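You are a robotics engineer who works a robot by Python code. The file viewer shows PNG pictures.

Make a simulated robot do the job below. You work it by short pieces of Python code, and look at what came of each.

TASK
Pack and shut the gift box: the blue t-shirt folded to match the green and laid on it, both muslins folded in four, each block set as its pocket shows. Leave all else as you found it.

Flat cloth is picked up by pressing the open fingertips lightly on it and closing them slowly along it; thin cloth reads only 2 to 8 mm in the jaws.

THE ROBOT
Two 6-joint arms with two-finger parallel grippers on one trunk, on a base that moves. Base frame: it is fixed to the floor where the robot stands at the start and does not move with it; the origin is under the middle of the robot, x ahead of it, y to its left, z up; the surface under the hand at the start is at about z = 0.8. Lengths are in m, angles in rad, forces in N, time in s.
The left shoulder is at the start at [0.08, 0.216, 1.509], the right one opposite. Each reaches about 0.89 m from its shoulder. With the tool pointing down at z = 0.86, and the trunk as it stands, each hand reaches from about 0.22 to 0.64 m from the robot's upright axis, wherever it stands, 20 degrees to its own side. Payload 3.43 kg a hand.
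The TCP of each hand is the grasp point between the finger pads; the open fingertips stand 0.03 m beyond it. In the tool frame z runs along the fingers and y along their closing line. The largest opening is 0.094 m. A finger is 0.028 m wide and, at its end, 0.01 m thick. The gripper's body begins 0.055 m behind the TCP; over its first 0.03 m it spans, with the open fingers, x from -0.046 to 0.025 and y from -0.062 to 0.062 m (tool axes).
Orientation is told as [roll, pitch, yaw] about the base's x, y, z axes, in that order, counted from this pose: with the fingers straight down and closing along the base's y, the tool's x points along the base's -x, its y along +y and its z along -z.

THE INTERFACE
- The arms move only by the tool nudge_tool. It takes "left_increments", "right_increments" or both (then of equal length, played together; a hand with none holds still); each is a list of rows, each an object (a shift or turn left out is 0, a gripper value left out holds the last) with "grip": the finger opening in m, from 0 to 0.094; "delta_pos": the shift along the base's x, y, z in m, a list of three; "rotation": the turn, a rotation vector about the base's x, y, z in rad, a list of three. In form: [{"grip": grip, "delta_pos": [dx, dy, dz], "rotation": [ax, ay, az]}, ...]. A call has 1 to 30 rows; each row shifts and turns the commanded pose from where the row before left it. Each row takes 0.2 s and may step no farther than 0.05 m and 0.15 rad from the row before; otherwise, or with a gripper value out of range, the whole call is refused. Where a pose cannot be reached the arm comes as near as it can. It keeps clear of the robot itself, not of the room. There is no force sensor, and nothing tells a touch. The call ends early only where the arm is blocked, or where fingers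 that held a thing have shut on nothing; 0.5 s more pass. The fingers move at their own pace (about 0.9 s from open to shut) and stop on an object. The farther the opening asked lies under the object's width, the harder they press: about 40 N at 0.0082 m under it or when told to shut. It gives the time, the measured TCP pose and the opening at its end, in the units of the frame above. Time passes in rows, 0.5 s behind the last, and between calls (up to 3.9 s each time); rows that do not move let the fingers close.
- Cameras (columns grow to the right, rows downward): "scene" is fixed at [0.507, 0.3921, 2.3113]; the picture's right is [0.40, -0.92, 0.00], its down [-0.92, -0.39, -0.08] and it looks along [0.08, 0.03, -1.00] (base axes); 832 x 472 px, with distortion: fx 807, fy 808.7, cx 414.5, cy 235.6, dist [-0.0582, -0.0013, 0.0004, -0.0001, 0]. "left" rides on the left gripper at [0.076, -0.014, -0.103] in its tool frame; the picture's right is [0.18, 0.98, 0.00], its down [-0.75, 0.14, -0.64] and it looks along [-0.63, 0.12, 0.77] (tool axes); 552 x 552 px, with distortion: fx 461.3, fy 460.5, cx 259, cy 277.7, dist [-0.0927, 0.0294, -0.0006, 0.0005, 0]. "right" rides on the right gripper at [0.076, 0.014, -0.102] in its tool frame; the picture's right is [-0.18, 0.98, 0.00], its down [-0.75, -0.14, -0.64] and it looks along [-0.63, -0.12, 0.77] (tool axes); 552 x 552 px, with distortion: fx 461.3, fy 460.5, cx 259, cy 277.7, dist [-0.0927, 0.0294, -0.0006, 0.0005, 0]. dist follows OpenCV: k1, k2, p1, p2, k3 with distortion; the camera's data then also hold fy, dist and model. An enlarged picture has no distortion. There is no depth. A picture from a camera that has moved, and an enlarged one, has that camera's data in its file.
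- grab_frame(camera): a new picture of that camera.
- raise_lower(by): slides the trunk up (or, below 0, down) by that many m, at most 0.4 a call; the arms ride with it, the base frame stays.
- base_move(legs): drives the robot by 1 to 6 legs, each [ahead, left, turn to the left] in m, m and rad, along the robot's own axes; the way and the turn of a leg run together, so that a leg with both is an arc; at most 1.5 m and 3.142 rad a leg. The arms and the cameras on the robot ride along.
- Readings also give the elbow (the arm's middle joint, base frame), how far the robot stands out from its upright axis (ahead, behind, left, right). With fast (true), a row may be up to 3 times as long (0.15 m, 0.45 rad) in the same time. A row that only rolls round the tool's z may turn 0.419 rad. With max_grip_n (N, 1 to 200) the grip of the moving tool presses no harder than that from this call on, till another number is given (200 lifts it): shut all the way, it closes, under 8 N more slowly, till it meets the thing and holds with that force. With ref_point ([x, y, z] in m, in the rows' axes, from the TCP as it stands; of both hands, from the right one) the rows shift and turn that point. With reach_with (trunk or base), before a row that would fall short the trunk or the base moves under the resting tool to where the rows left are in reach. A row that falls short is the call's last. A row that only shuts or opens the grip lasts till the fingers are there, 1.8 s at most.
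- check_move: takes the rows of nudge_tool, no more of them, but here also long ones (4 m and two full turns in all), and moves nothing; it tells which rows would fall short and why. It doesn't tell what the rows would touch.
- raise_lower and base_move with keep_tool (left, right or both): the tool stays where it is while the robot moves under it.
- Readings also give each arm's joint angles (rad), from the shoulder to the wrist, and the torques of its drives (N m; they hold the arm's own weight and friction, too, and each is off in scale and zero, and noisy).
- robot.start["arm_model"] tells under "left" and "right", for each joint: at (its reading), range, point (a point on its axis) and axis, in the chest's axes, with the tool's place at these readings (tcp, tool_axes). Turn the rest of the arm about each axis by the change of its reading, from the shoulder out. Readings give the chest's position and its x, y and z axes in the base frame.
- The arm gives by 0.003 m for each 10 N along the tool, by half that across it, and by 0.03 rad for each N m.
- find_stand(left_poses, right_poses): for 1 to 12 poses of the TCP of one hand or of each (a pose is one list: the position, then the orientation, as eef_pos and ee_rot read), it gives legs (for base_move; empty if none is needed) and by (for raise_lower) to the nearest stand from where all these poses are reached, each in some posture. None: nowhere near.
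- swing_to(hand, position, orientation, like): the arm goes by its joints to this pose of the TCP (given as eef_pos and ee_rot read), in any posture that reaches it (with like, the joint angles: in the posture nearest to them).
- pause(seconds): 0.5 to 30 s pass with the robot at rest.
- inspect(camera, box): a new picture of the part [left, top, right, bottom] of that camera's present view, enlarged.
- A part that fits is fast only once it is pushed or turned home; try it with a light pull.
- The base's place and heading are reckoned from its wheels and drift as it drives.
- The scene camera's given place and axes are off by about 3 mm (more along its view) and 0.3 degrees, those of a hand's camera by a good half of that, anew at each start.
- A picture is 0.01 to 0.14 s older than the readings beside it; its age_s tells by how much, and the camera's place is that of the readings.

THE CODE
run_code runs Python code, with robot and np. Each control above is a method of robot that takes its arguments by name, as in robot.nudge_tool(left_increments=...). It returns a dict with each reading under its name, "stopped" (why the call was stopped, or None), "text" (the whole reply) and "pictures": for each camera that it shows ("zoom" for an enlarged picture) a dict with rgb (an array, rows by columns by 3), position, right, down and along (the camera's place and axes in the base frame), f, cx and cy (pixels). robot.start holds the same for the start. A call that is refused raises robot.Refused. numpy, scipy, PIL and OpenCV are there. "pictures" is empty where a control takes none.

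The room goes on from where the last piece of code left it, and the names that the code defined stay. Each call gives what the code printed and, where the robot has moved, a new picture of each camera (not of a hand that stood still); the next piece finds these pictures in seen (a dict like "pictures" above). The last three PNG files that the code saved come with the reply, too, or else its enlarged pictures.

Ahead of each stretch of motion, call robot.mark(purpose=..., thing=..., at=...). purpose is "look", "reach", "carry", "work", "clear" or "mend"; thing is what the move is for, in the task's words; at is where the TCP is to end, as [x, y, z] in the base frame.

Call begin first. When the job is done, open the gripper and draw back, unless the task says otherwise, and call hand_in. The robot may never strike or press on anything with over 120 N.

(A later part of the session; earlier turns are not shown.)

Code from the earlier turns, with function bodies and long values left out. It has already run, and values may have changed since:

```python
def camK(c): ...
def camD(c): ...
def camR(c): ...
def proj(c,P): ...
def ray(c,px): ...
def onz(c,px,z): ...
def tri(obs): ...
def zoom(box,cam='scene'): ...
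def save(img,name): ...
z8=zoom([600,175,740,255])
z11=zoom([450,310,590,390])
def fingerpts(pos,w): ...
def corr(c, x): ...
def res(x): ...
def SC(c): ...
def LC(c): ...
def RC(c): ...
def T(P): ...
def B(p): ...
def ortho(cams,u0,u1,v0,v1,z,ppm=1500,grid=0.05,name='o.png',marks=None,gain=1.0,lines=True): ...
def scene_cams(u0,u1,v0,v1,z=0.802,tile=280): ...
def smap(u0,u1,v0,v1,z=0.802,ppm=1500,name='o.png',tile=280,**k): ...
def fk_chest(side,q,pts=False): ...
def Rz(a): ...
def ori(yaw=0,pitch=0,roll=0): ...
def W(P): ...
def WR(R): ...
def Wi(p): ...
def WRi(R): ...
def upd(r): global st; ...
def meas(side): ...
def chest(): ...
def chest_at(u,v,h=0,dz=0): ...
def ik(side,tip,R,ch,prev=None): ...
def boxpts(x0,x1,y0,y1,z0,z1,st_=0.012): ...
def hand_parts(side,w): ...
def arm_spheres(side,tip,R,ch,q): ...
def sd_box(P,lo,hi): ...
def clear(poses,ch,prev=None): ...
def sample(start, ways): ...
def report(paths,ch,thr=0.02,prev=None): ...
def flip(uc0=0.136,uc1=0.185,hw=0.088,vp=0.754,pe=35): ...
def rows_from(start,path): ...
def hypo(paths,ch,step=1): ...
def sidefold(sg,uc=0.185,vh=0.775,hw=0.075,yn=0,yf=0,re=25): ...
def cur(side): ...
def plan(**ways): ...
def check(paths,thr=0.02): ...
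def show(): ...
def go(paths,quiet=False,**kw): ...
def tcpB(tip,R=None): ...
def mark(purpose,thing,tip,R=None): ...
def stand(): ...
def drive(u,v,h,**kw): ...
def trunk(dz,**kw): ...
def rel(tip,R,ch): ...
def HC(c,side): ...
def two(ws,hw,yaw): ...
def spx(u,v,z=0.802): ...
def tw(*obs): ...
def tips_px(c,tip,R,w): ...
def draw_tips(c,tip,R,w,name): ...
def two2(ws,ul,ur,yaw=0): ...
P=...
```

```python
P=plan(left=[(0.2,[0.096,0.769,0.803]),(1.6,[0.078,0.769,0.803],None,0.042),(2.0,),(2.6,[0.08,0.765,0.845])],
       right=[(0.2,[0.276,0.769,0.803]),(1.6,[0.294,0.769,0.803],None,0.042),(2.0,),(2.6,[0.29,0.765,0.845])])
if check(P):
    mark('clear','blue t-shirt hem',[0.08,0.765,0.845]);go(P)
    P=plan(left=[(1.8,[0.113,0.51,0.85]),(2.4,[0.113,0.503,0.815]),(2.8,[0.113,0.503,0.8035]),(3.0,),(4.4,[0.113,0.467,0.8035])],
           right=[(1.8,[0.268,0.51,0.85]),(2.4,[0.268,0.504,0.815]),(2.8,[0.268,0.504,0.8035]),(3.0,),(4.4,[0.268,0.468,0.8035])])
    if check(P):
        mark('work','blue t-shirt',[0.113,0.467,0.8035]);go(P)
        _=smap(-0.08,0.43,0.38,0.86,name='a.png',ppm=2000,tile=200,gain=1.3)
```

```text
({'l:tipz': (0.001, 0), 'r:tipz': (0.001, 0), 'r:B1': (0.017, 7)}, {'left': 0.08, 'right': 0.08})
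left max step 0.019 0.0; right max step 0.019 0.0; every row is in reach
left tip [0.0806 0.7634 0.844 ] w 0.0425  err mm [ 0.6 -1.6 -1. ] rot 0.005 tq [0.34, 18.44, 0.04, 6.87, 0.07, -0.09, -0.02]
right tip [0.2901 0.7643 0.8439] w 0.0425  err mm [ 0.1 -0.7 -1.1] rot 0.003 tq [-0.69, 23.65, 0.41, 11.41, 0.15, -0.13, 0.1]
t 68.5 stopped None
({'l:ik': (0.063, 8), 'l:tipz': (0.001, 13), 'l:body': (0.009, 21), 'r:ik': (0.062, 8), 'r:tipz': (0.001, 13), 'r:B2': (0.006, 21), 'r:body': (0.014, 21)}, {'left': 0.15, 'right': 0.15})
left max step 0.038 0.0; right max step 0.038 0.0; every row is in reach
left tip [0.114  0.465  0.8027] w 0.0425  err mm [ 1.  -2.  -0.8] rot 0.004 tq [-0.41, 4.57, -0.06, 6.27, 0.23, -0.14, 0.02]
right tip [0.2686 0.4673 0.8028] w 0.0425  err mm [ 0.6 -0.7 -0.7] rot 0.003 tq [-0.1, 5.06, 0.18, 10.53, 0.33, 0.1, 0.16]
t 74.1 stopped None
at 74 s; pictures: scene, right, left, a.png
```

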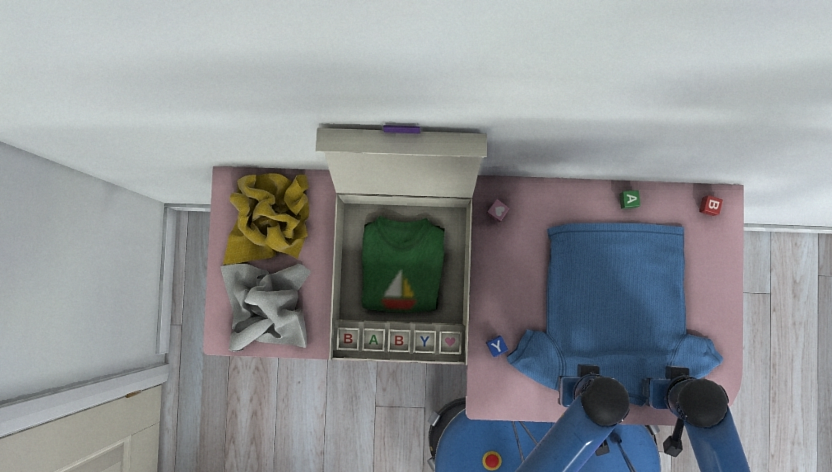

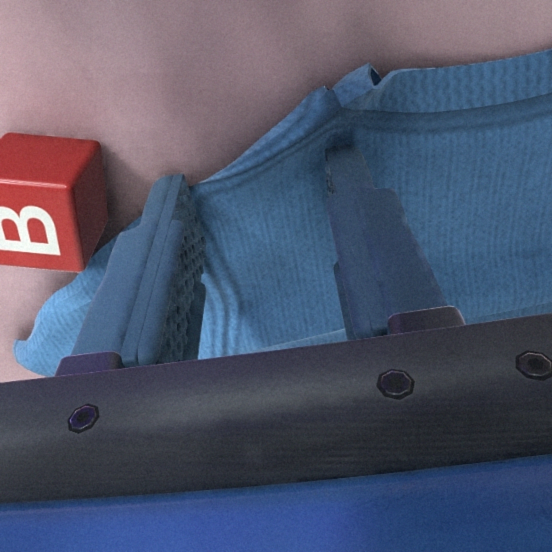

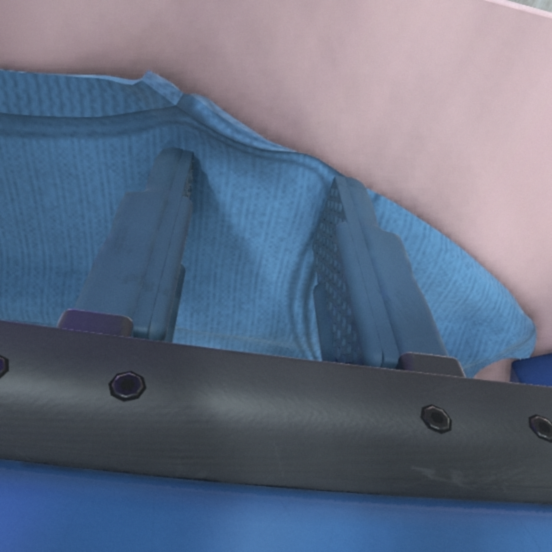

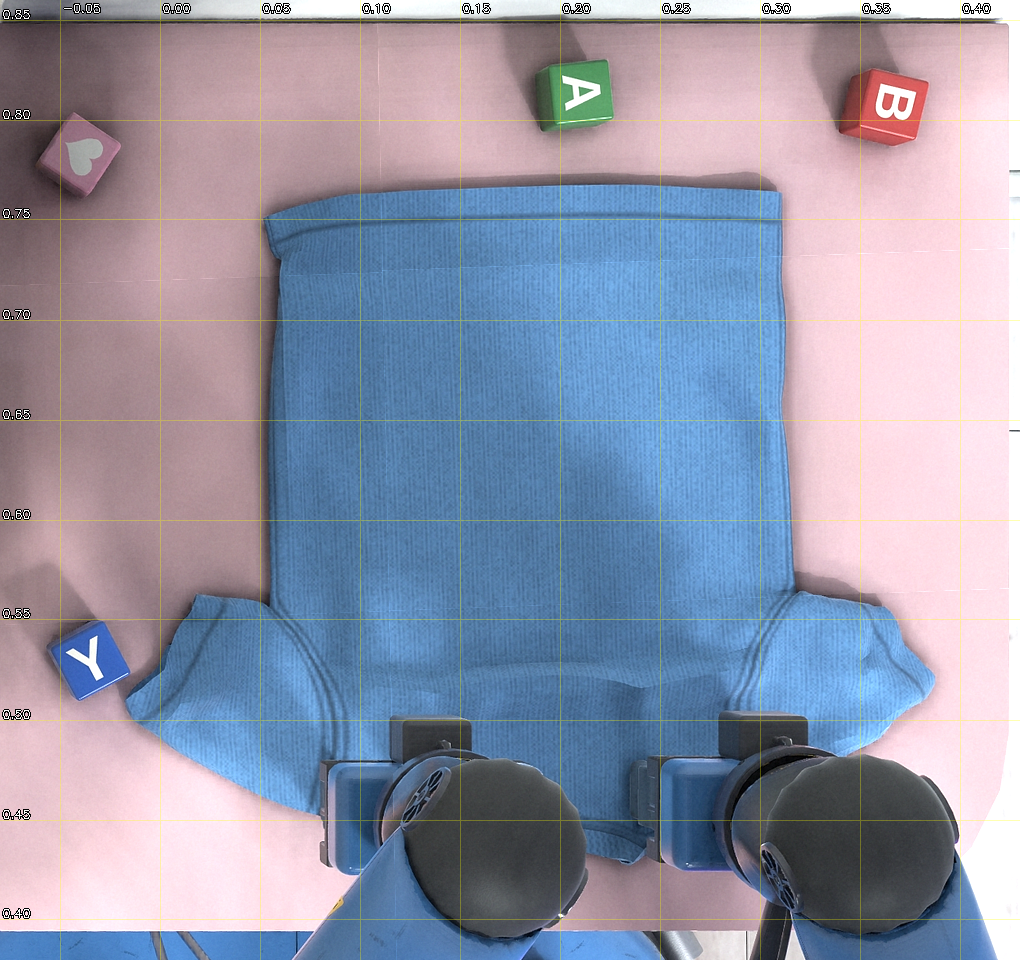

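```python
def sidefold2(sg,near0,near1,far0,far1,y0=28,y1=-20,rf=30,pn=15,hn=0.085,hf=0.03,T_=3.6):
    near='right' if sg>0 else 'left';far='left' if sg>0 else 'right'
    W_={near:[],far:[]}
    for k in (0.2,0.4,0.6,0.8,1.0):
        f=(1-np.cos(np.pi*k))/2;sn=np.sin(np.pi*k)
        a=np.array(near0)+(np.array(near1)-near0)*f+[0,0,hn*sn];b=np.array(far0)+(np.array(far1)-far0)*f+[0,0,hf*sn]
        W_[near].append((k*T_,a,ori(sg*(y0+(y1-y0)*f),pn*sn)))
        W_[far].append((k*T_,b,ori(0,0,sg*rf*k)))
    return W_,{near:(np.array(near0),ori(sg*y0),0.0),far:(np.array(far0),ori(0),0.0)}
def ev(sg,ch):
    m=lambda p:[0.183+sg*(p[0]-0.183),p[1],p[2]]
    Wy,S=sidefold2(sg,m([.358,.527,.803]),m([.17,.527,.82]),m([.29,.747,.803]),m([.228,.747,.818]))
    ps={k:[S[k]]+sample(S[k],Wy[k])[2::3] for k in Wy}
    worst={}
    for i in range(7):
        o,_=clear({k:ps[k][i] for k in ps},ch)
        for k in('l:ik','r:ik','arms','l:body','r:body'): worst[k]=round(min(worst.get(k,9),o[k]),3)
    return {k:float(v) for k,v in worst.items()}
for u,v,h,dz in[(0.183,0.2,0,-0.14),(0.183,0.22,0,-.1),(0.1,0.18,-15,-0.14),(0.08,0.18,-25,-0.14),(0.05,0.18,-25,-0.14),(0.05,0.2,-35,-0.14),(0.0,0.2,-35,-0.14)]:
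    print(u,v,h,dz,ev(1,chest_at(u,v,h,dz)))
```

```text
0.183 0.2 0 -0.14 {'l:ik': 0.432, 'r:ik': 0.128, 'arms': 0.024, 'l:body': 0.194, 'r:body': -0.005}
0.183 0.22 0 -0.1 {'l:ik': 0.482, 'r:ik': 0.256, 'arms': 0.025, 'l:body': 0.175, 'r:body': -0.008}
0.1 0.18 -15 -0.14 {'l:ik': 0.457, 'r:ik': 0.155, 'arms': 0.051, 'l:body': 0.193, 'r:body': 0.016}
0.08 0.18 -25 -0.14 {'l:ik': 0.411, 'r:ik': 0.169, 'arms': 0.051, 'l:body': 0.177, 'r:body': 0.033}
0.05 0.18 -25 -0.14 {'l:ik': 0.451, 'r:ik': 0.168, 'arms': 0.064, 'l:body': 0.185, 'r:body': 0.035}
0.05 0.2 -35 -0.14 {'l:ik': 0.36, 'r:ik': 0.177, 'arms': 0.058, 'l:body': 0.15, 'r:body': 0.036}
0.0 0.2 -35 -0.14 {'l:ik': 0.426, 'r:ik': 0.176, 'arms': 0.065, 'l:body': 0.165, 'r:body': 0.046}
at 74 s; pictures: none, as the robot has not moved
```

```python
ch2=chest_at(0.183,0.20,0,-0.1396)
pL=rel([0.288,0.742,0.86],ori(0),ch2);pR=rel([0.358,0.527,0.86],ori(28,4),ch2)
print(pL[0],pR[0])
P=plan(left=[(0.6,[0.115,0.475,0.84],ori(0,2)),(1.6,[0.17,0.60,0.865],ori(0,2),0.03),(2.6,pL[0],pL[1],0.03)],right=[(0.6,[0.27,0.468,0.845],ori(0,4)),(1.8,pR[0],pR[1],0.03),(2.6,)])
if check(P):
    mark('reach','blue t-shirt right sleeve and hem corner',[0.288,0.742,0.86]);go(P)
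    drive(0.183,0.20,0);show()
    _=smap(-0.08,0.43,0.38,0.86,name='a.png',ppm=2000,tile=200,gain=1.3)
```

```text
[0.2667 0.6843 0.852 ] [0.3361 0.4692 0.8552]
({'l:ik': (0.074, 5), 'l:tipz': (0.012, 0), 'l:body': (0.009, 0), 'r:ik': (0.129, 8), 'r:tipz': (0.014, 0), 'r:B2': (0.006, 0), 'r:body': (0.013, 2)}, {'left': 0.15, 'right': 0.18})
left max step 0.035 0.016; right max step 0.018 0.117; every row is in reach
left tip [0.2682 0.6822 0.8506] w 0.0295  err mm [ 1.5 -2.2 -1.4] rot 0.005 tq [-0.02, 18.83, -0.03, 7.03, 0.09, -0.02, -0.02]
right tip [0.3368 0.4681 0.8538] w 0.0292  err mm [ 0.7 -1.1 -1.3] rot 0.007 tq [0.36, 3.56, -0.11, 10.41, 0.15, -0.11, 0.1]
t 77.3 stopped None
stand [ 0.1815  0.2014  0.1859 -0.1405] None
left tip [0.2851 0.7539 0.8508] w 0.0295  tq [-0.12, 19.48, -0.06, 7.02, -0.03, -0.18, 0.04]
right tip [0.3549 0.5401 0.8532] w 0.0292  tq [-0.9, 4.44, 0.04, 10.52, 0.01, 0.1, 0.14]
t 79.2 stopped None
at 79 s; pictures: scene, right, left, a.png
```

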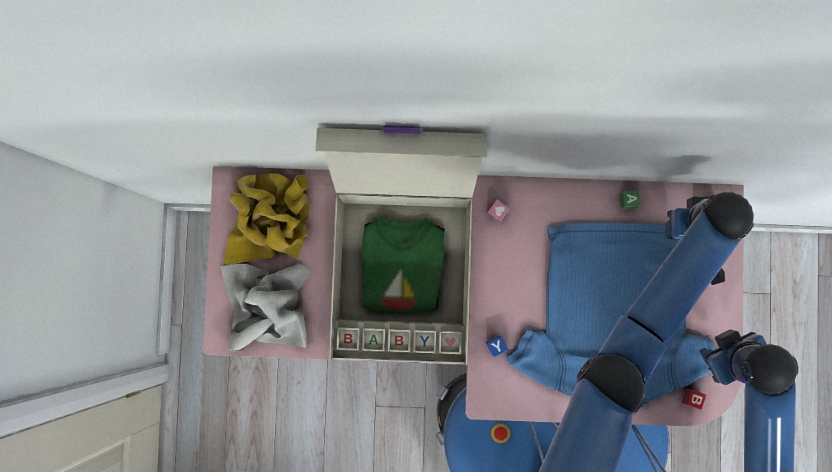

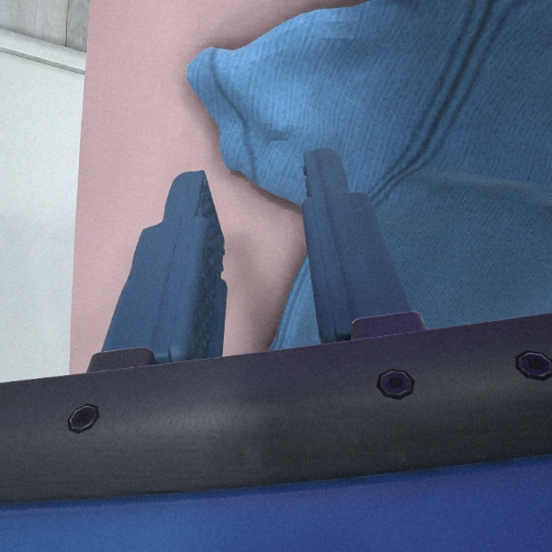

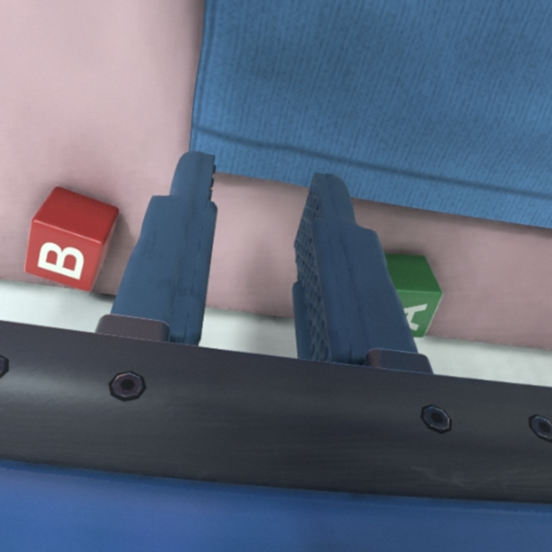

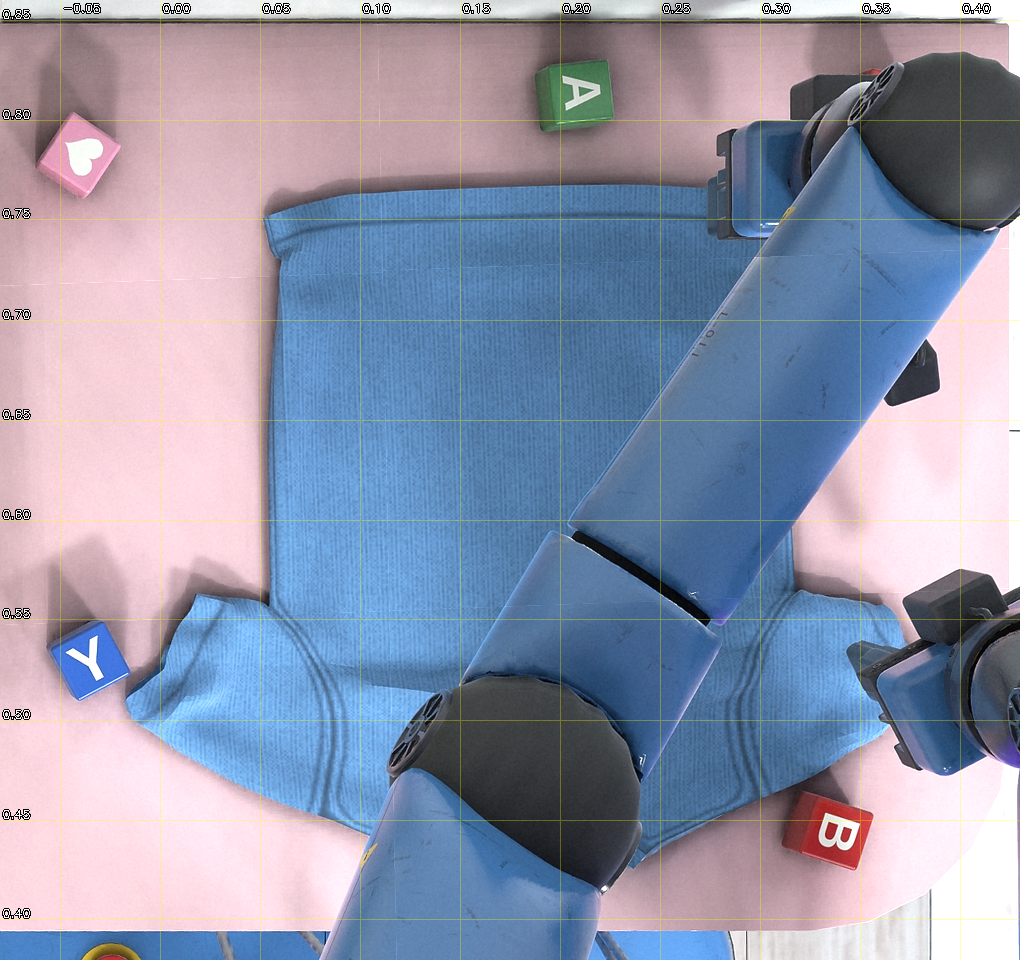

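```python
cl=HC(zoom([0,40,320,360],'left'),'left');cr=HC(zoom([130,0,410,280],'right'),'right')
c=HC(seen['left'],'left')
print(T(onz(c,[(32,218),(104,243),(90,291),(25,271)],.832)))
print(T(onz(SC(z8),[(709,235),(619,213),(639,123),(729,145)],.832)))
_=ortho(cl,0.24,0.39,0.70,0.83,0.807,ppm=5000,grid=0.01,name='a.png')
_=ortho(cr,0.29,0.41,0.47,0.60,0.812,ppm=5000,grid=0.01,name='b.png')
```

```text
[[0.3684 0.789  0.832 ]
 [0.3402 0.7962 0.832 ]
 [0.347  0.8235 0.832 ]
 [0.3746 0.8172 0.832 ]]
[[0.3676 0.7863 0.832 ]
 [0.3393 0.7923 0.832 ]
 [0.3454 0.8211 0.832 ]
 [0.3737 0.8151 0.832 ]]
at 79 s; pictures: a.png, b.png
```

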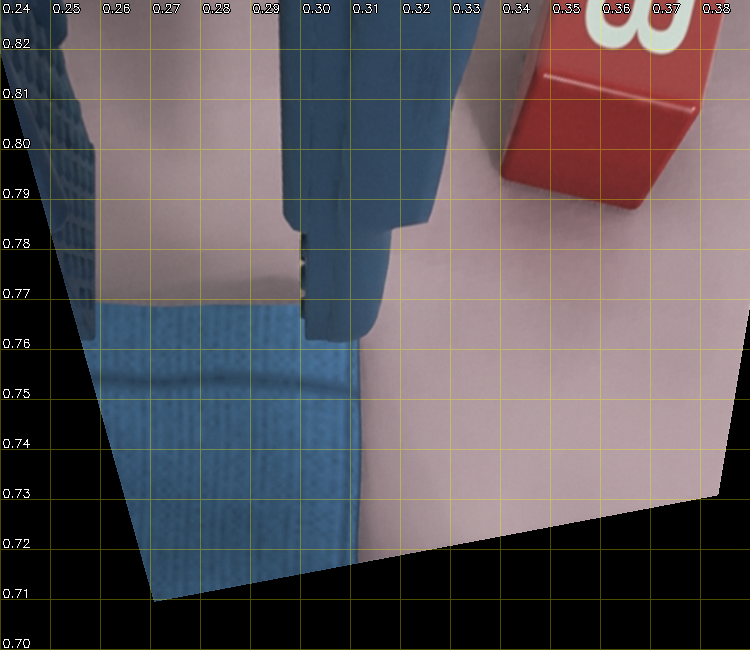

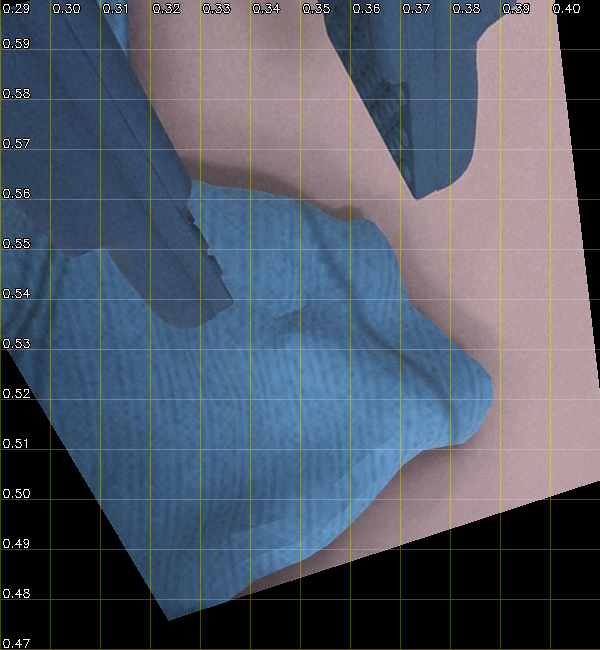

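```python
P=plan(left=[(0.8,[0.303,0.754,0.818],ori(0)),(1.4,[0.303,0.754,0.8028]),(1.6,),(3.0,[0.291,0.754,0.8028],None,0.0),(3.4,)],
       right=[(0.8,[0.3645,0.532,0.818],ori(30)),(1.4,[0.3645,0.532,0.8028]),(1.6,),(3.0,[0.354,0.526,0.8028],None,0.0),(3.4,)])
if check(P):
    mark('reach','blue t-shirt right sleeve and hem corner',[0.291,0.754,0.8028]);go(P)
```

```text
({'l:tipz': (0.001, 6), 'r:ik': (0.135, 0), 'r:tipz': (0.001, 6)}, {'left': 0.06, 'right': 0.03})
left max step 0.011 0.005; right max step 0.011 0.021; every row is in reach
left tip [0.2913 0.7552 0.8027] w 0.004  err mm [ 0.3  1.2 -0.1] rot 0.005 tq [0.67, 19.07, 0.01, 6.18, -0.08, -0.06, 0.0]
right tip [0.3541 0.5271 0.8037] w 0.0036  err mm [0.1 1.1 0.9] rot 0.008 tq [0.18, 2.54, 0.2, 10.04, 0.17, -0.18, 0.14]
t 84.0 stopped None
at 84 s; pictures: scene, right, left
```

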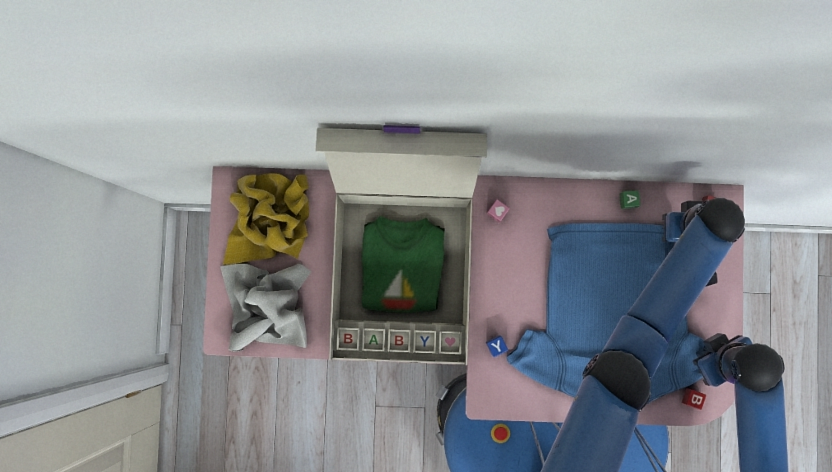

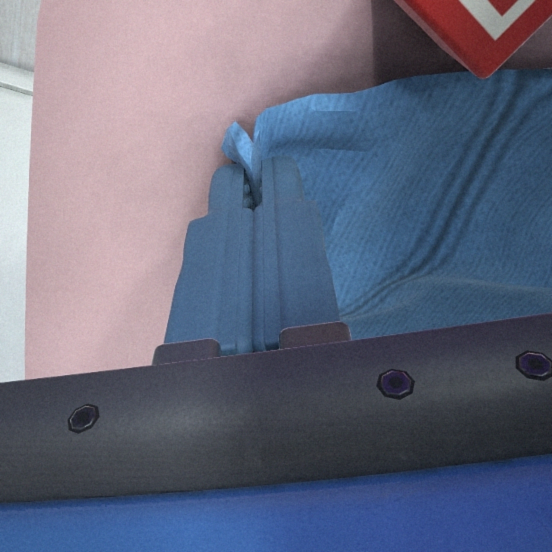

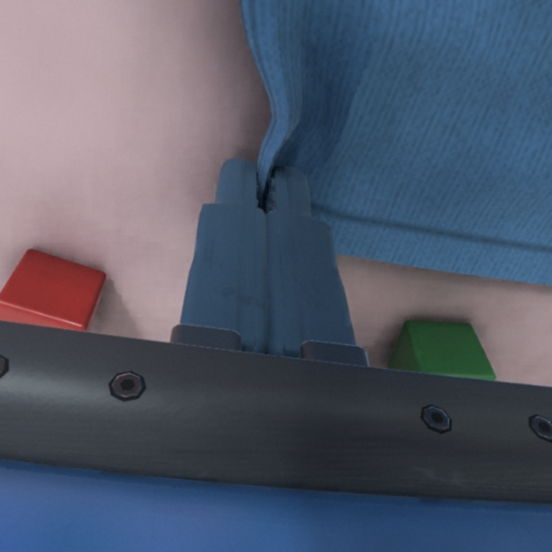

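```python
Wy,_=sidefold2(1,[0.354,0.526,0.803],[0.182,0.527,0.822],[0.291,0.754,0.803],[0.233,0.754,0.817],y0=30,y1=-22,rf=35,pn=15,hn=0.072,hf=0.024,T_=3.6)
P=plan(**Wy)
if check(P):
    mark('work','blue t-shirt',[0.182,0.527,0.822]);go(P)
    _=smap(-0.08,0.43,0.38,0.86,name='a.png',ppm=2000,tile=200,gain=1.3)
```

```text
({'l:tipz': (0.004, 0), 'r:ik': (0.144, 14), 'r:tipz': (0.01, 0), 'r:body': (-0.006, 12), 'arms': (0.042, 16)}, {'left': 0.07, 'right': 0.13})
right max step 0.016 0.081; left max step 0.006 0.04; every row is in reach
left tip [0.2329 0.7546 0.8182] w 0.004  err mm [-0.1  0.6  1.2] rot 0.004 tq [0.02, 15.83, -0.02, 6.66, 0.77, 0.11, 0.03]
right tip [0.1815 0.5285 0.8221] w 0.0036  err mm [-0.5  1.5  0.1] rot 0.008 tq [-0.16, 9.38, -0.22, 11.33, 0.13, -0.03, 0.04]
t 88.7 stopped None
at 89 s; pictures: scene, right, left, a.png
```

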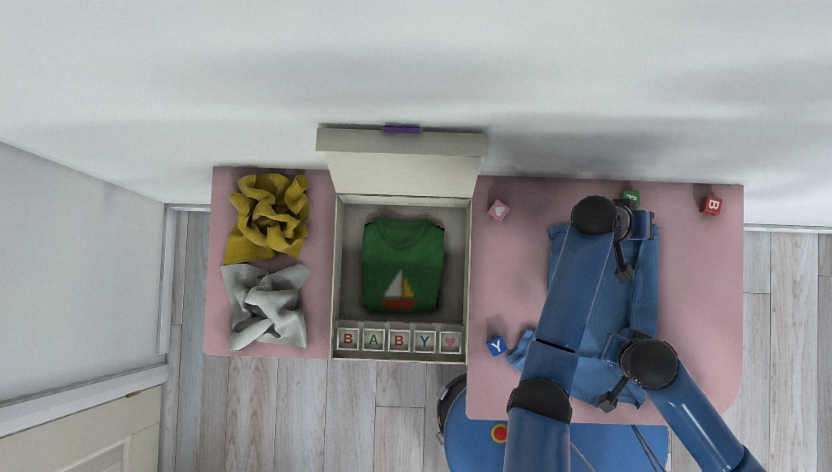

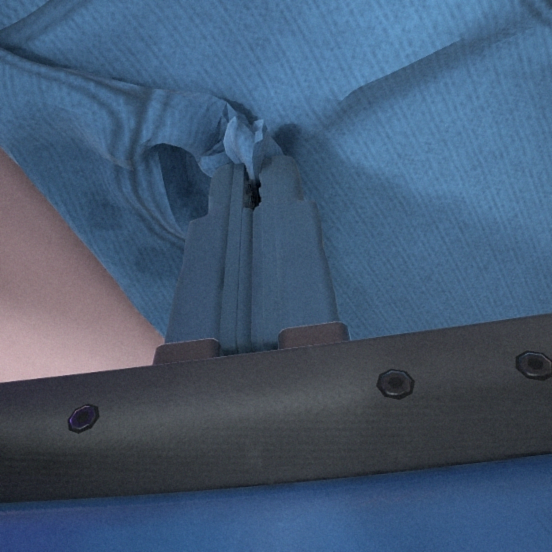

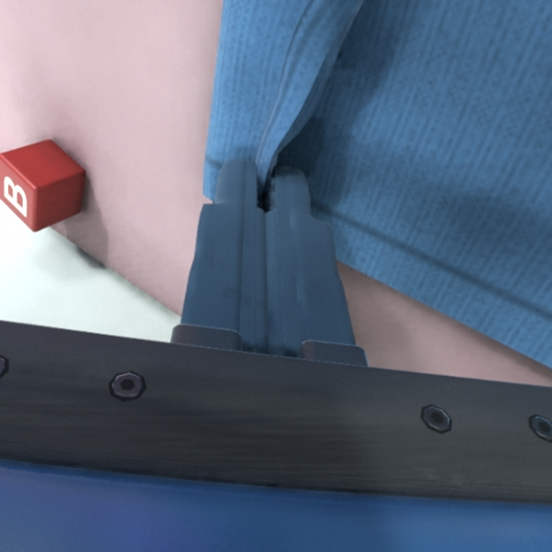

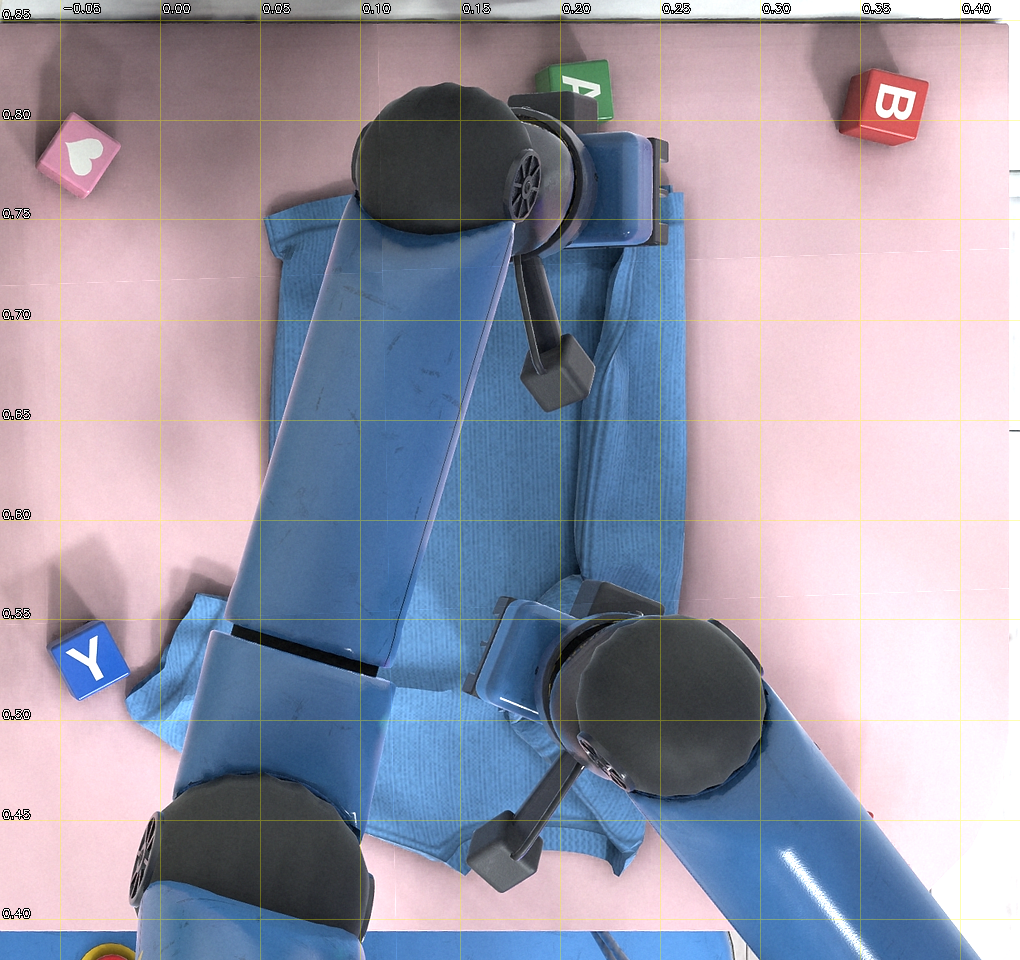

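```python
P=plan(left=[(0.8,[0.222,0.754,0.825],None,0.026),(1.4,[0.20,0.752,0.84],ori(0,0,30),0.03),(2.4,[0.10,0.68,0.875],ori(-8,4,12)),(3.8,[0.012,0.528,0.86],ori(-30,5)),(4.6,)],
       right=[(0.8,[0.171,0.526,0.822],None,0.026),(1.4,[0.162,0.528,0.84],ori(-22,4),0.03),(2.2,[0.185,0.57,0.875],ori(-15,6)),(3.4,[0.155,0.69,0.875],ori(-5,2)),(4.6,[0.068,0.735,0.86],ori(0))])
if check(P):
    mark('reach','blue t-shirt left sleeve and hem corner',[0.012,0.528,0.86]);go(P)
    _=smap(-0.08,0.43,0.38,0.86,name='a.png',ppm=2000,tile=200,gain=1.3)
```

```text
({'l:ik': (0.097, 14), 'l:tipz': (0.009, 1), 'r:ik': (0.07, 10), 'r:tipz': (0.02, 0), 'r:body': (0.016, 6), 'arms': (0.017, 13)}, {'left': 0.12, 'right': 0.09})
left max step 0.033 0.085; right max step 0.025 0.041; every row is in reach
left tip [0.0113 0.5287 0.8617] w 0.0302  err mm [-0.7  0.7  1.7] rot 0.003 tq [0.25, 2.81, -0.02, 6.72, 0.01, 0.09, 0.0]
right tip [0.0674 0.7366 0.8602] w 0.0302  err mm [-0.6  1.6  0.2] rot 0.004 tq [-0.14, 23.23, 0.05, 11.08, 0.31, -0.26, 0.16]
t 93.9 stopped None
at 94 s; pictures: scene, right, left, a.png
```

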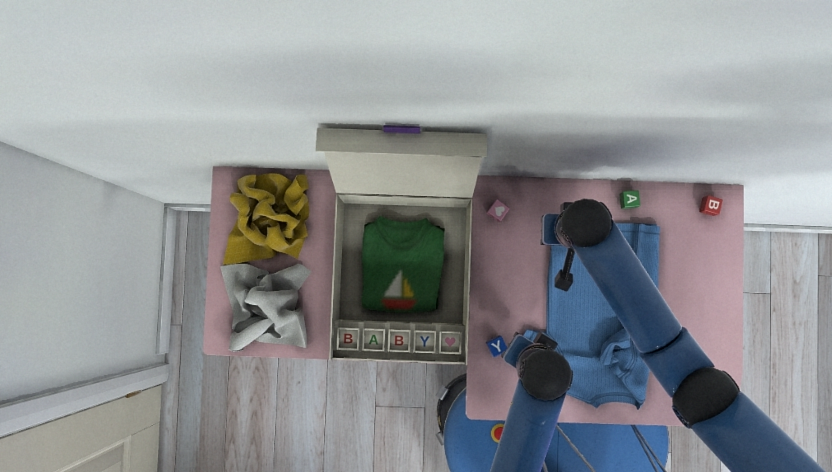

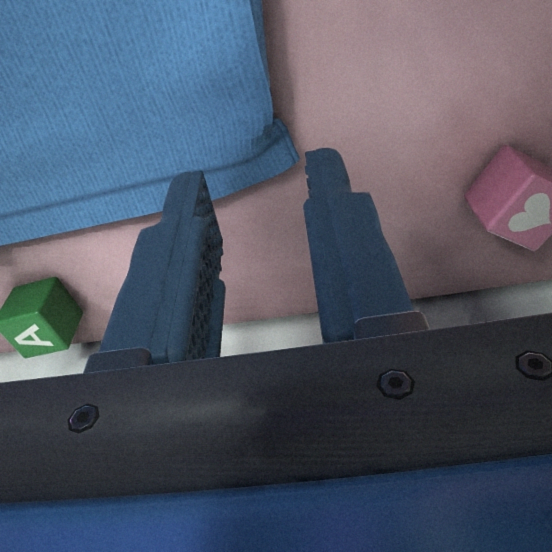

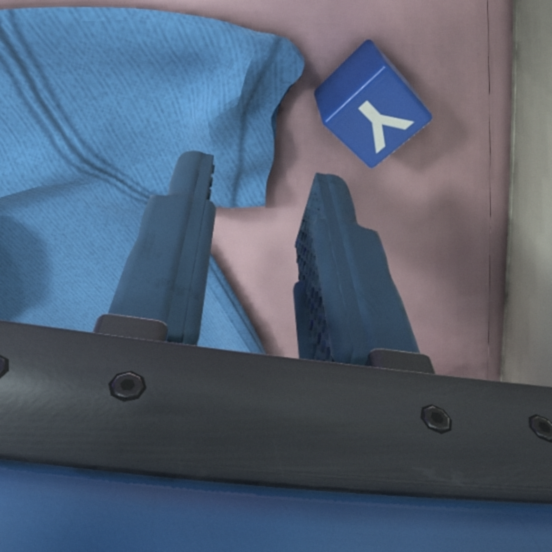

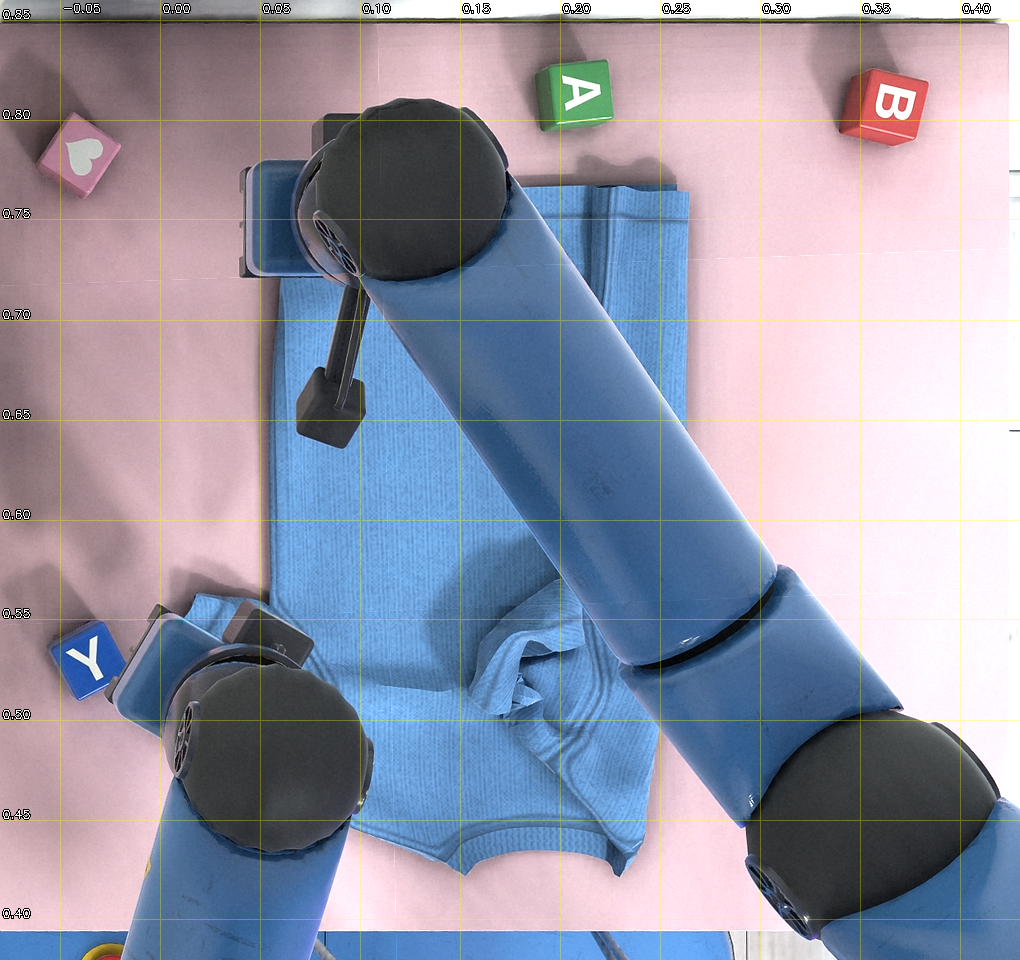

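```python
cl=HC(zoom([130,0,450,320],'left'),'left');cr=HC(zoom([130,20,410,300],'right'),'right')
_=ortho(cr,0.01,0.13,0.68,0.79,0.807,ppm=5000,grid=0.01,name='a.png')
_=ortho(cl,-0.06,0.07,0.47,0.60,0.81,ppm=5000,grid=0.01,name='b.png')
c=HC(seen['left'],'left');print(T(onz(c,[(323,123),(387,64),(432,118),(371,168)],.832)))
print(T(onz(SC(z11),[(346,237),(262,279),(219,190),(304,151)],.832)))
```

```text
[[-0.0161  0.5257  0.832 ]
 [-0.0416  0.5122  0.832 ]
 [-0.0543  0.537   0.832 ]
 [-0.0293  0.5503  0.832 ]]
[[-0.0175  0.5252  0.832 ]
 [-0.0431  0.5114  0.832 ]
 [-0.0571  0.5381  0.832 ]
 [-0.0312  0.551   0.832 ]]
at 94 s; pictures: a.png, b.png
```

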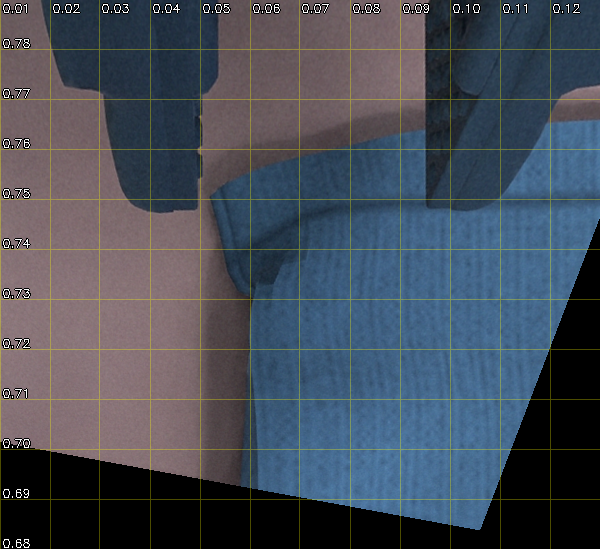

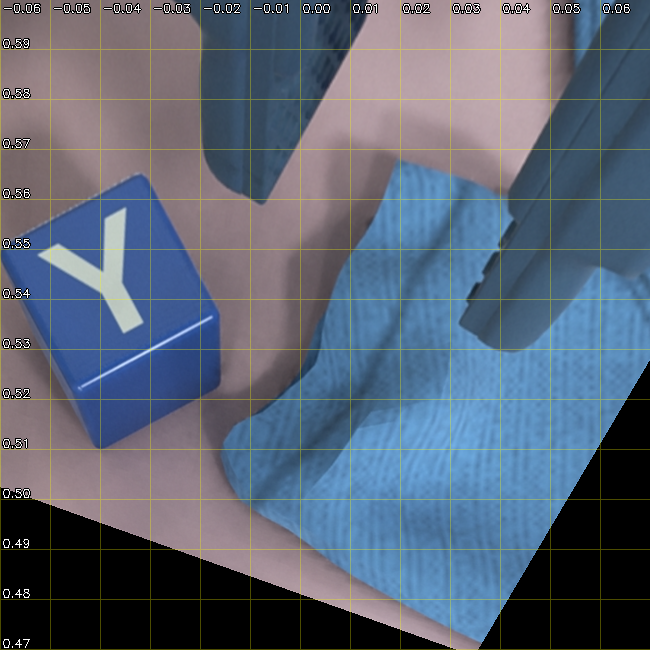

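```python
P=plan(right=[(0.8,[0.066,0.741,0.818],ori(0)),(1.4,[0.066,0.741,0.8028]),(1.6,),(3.0,[0.078,0.741,0.8028],None,0.0),(3.4,)],
       left=[(0.8,[0.018,0.542,0.82],ori(-25)),(1.4,[0.018,0.542,0.8022]),(1.6,),(3.0,[0.029,0.537,0.8022],None,0.0),(3.4,)])
if check(P):
    mark('reach','blue t-shirt left sleeve and hem corner',[0.029,0.537,0.8028]);go(P)
```

```text
({'l:ik': (0.148, 1), 'l:tipz': (0.0, 6), 'l:Y': (0.004, 4), 'r:tipz': (0.001, 6), 'arms': (0.045, 6)}, {'left': 0.06, 'right': 0.06})
right max step 0.013 0.0; left max step 0.013 0.041; every row is in reach
left tip [0.0287 0.5373 0.804 ] w 0.0032  err mm [-0.3  0.3  1.8] rot 0.004 tq [0.22, 3.48, -0.09, 6.65, 0.05, -0.12, -0.02]
right tip [0.0775 0.7431 0.8029] w 0.0032  err mm [-0.5  2.1  0.1] rot 0.002 tq [0.64, 22.86, 0.42, 10.21, 0.04, -0.11, 0.01]
t 98.6 stopped None
at 99 s; pictures: scene, right, left
```

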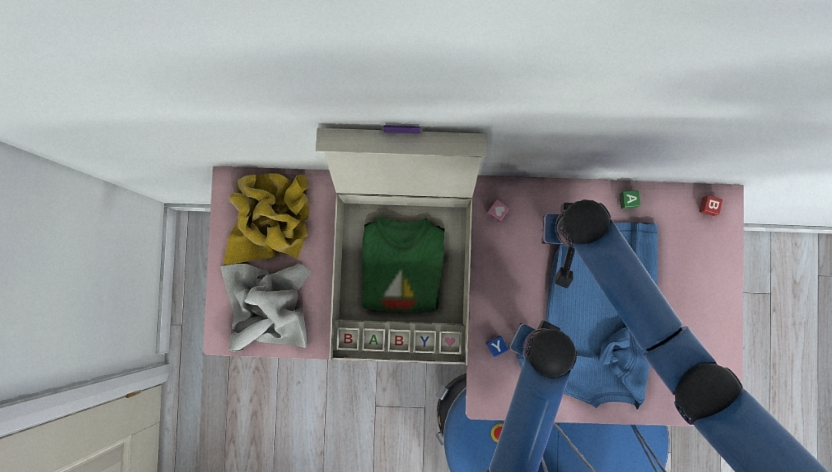

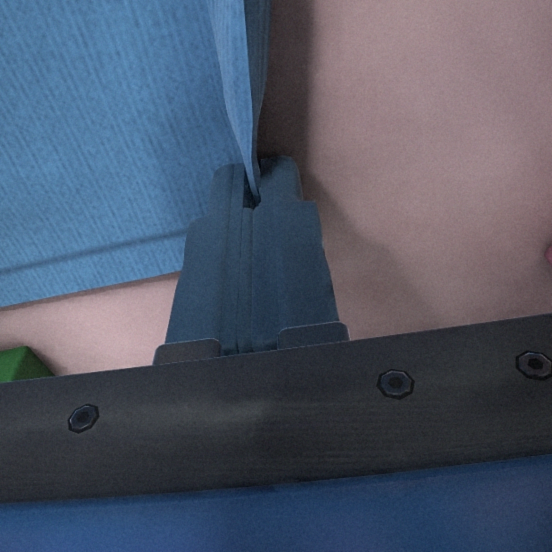

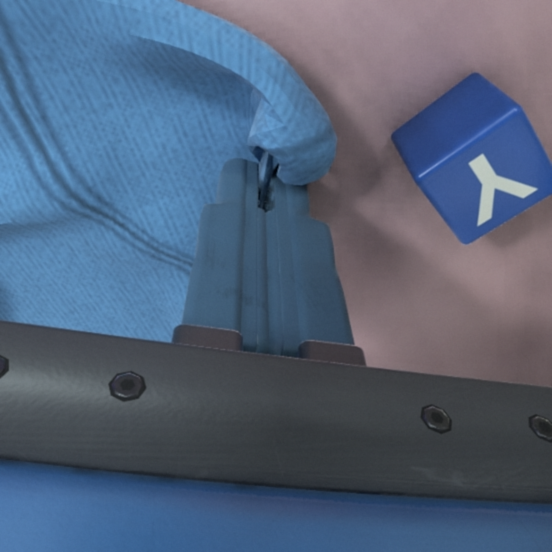

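```python
Wy,_=sidefold2(-1,[0.029,0.537,0.803],[0.168,0.533,0.826],[0.078,0.741,0.803],[0.136,0.745,0.817],y0=25,y1=-18,rf=35,pn=15,hn=0.06,hf=0.022,T_=3.4)
P=plan(**Wy)
if check(P):
    mark('work','blue t-shirt',[0.168,0.533,0.826]);go(P)
    _=smap(-0.03,0.38,0.38,0.86,name='a.png',ppm=2000,tile=200,gain=1.3)
```

```text
({'l:ik': (0.138, 16), 'l:tipz': (0.008, 0), 'l:body': (-0.004, 11), 'r:tipz': (0.004, 0)}, {'left': 0.12, 'right': 0.06})
left max step 0.014 0.072; right max step 0.007 0.042; every row is in reach
left tip [0.1681 0.534  0.8264] w 0.0032  err mm [0.1 1.  0.4] rot 0.002 tq [0.52, 7.24, -0.08, 6.72, 0.06, 0.08, 0.01]
right tip [0.1358 0.7471 0.8172] w 0.0032  err mm [-0.2  2.1  0.2] rot 0.005 tq [0.05, 19.52, -0.32, 12.05, 1.03, 0.06, 0.17]
t 103.0 stopped None
at 103 s; pictures: scene, right, left, a.png
```

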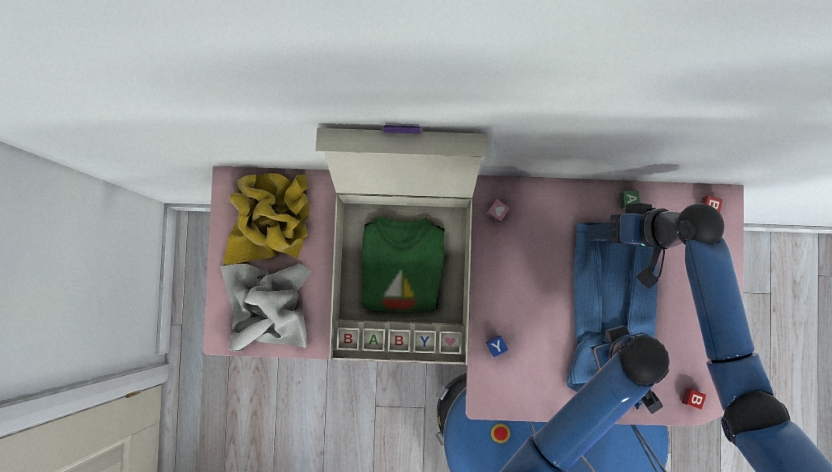

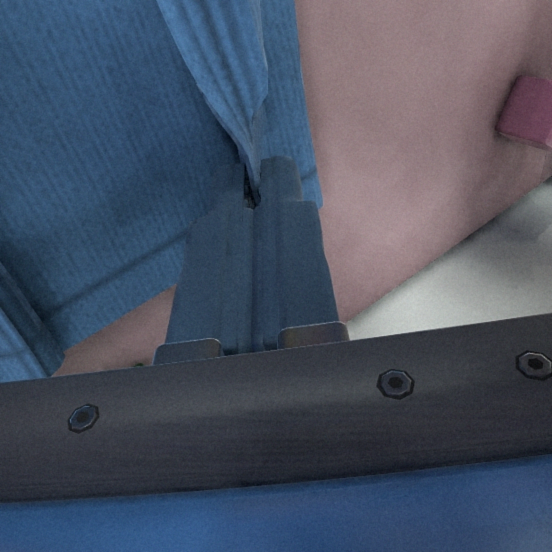

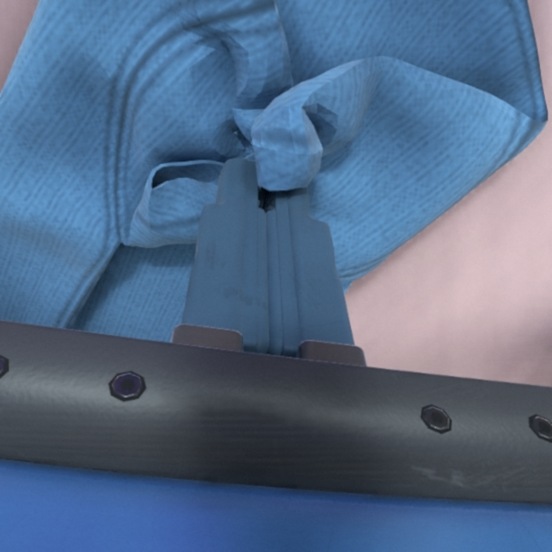

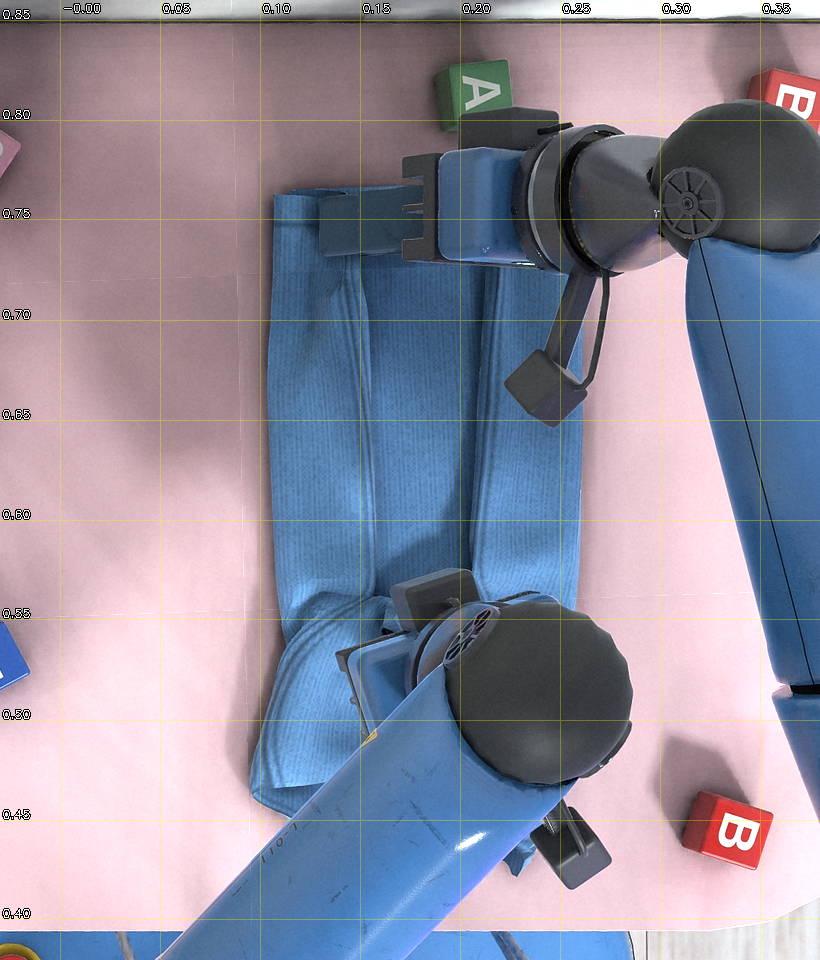

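```python
P=plan(left=[(1.0,[0.18,0.536,0.824],ori(42,2)),(1.8,[0.192,0.54,0.822],None,0.026),(2.4,[0.205,0.545,0.835],ori(38,4),0.03),(3.2,[0.17,0.57,0.885],ori(18,12)),(4.6,[0.07,0.70,0.89],ori(-25,6))],
       right=[(1.0,),(1.8,[0.147,0.745,0.825],None,0.026),(2.4,[0.168,0.743,0.84],ori(0,0,-30),0.03),(3.2,[0.22,0.735,0.88],ori(10,3,-15)),(4.6,[0.27,0.72,0.89],ori(40,4))])
if check(P):
    mark('clear','blue t-shirt',[0.07,0.70,0.89]);go(P)
    _=smap(-0.03,0.38,0.38,0.86,name='a.png',ppm=2000,tile=200,gain=1.3)
```

```text
({'l:ik': (0.081, 22), 'l:tipz': (0.019, 8), 'l:body': (0.019, 2), 'r:ik': (0.075, 22), 'r:tipz': (0.008, 6), 'arms': (0.005, 11)}, {'left': 0.21, 'right': 0.1})
left max step 0.03 0.13; right max step 0.018 0.101; every row is in reach
left tip [0.0702 0.7008 0.8898] w 0.0284  err mm [ 0.2  0.8 -0.2] rot 0.004 tq [-0.46, 11.47, -0.02, 6.88, -0.09, 0.25, 0.04]
right tip [0.2699 0.7215 0.8899] w 0.0302  err mm [-0.1  1.5 -0.1] rot 0.005 tq [-0.04, 16.92, 0.36, 10.35, 0.11, -0.08, 0.05]
t 108.1 stopped None
at 108 s; pictures: scene, right, left, a.png
```

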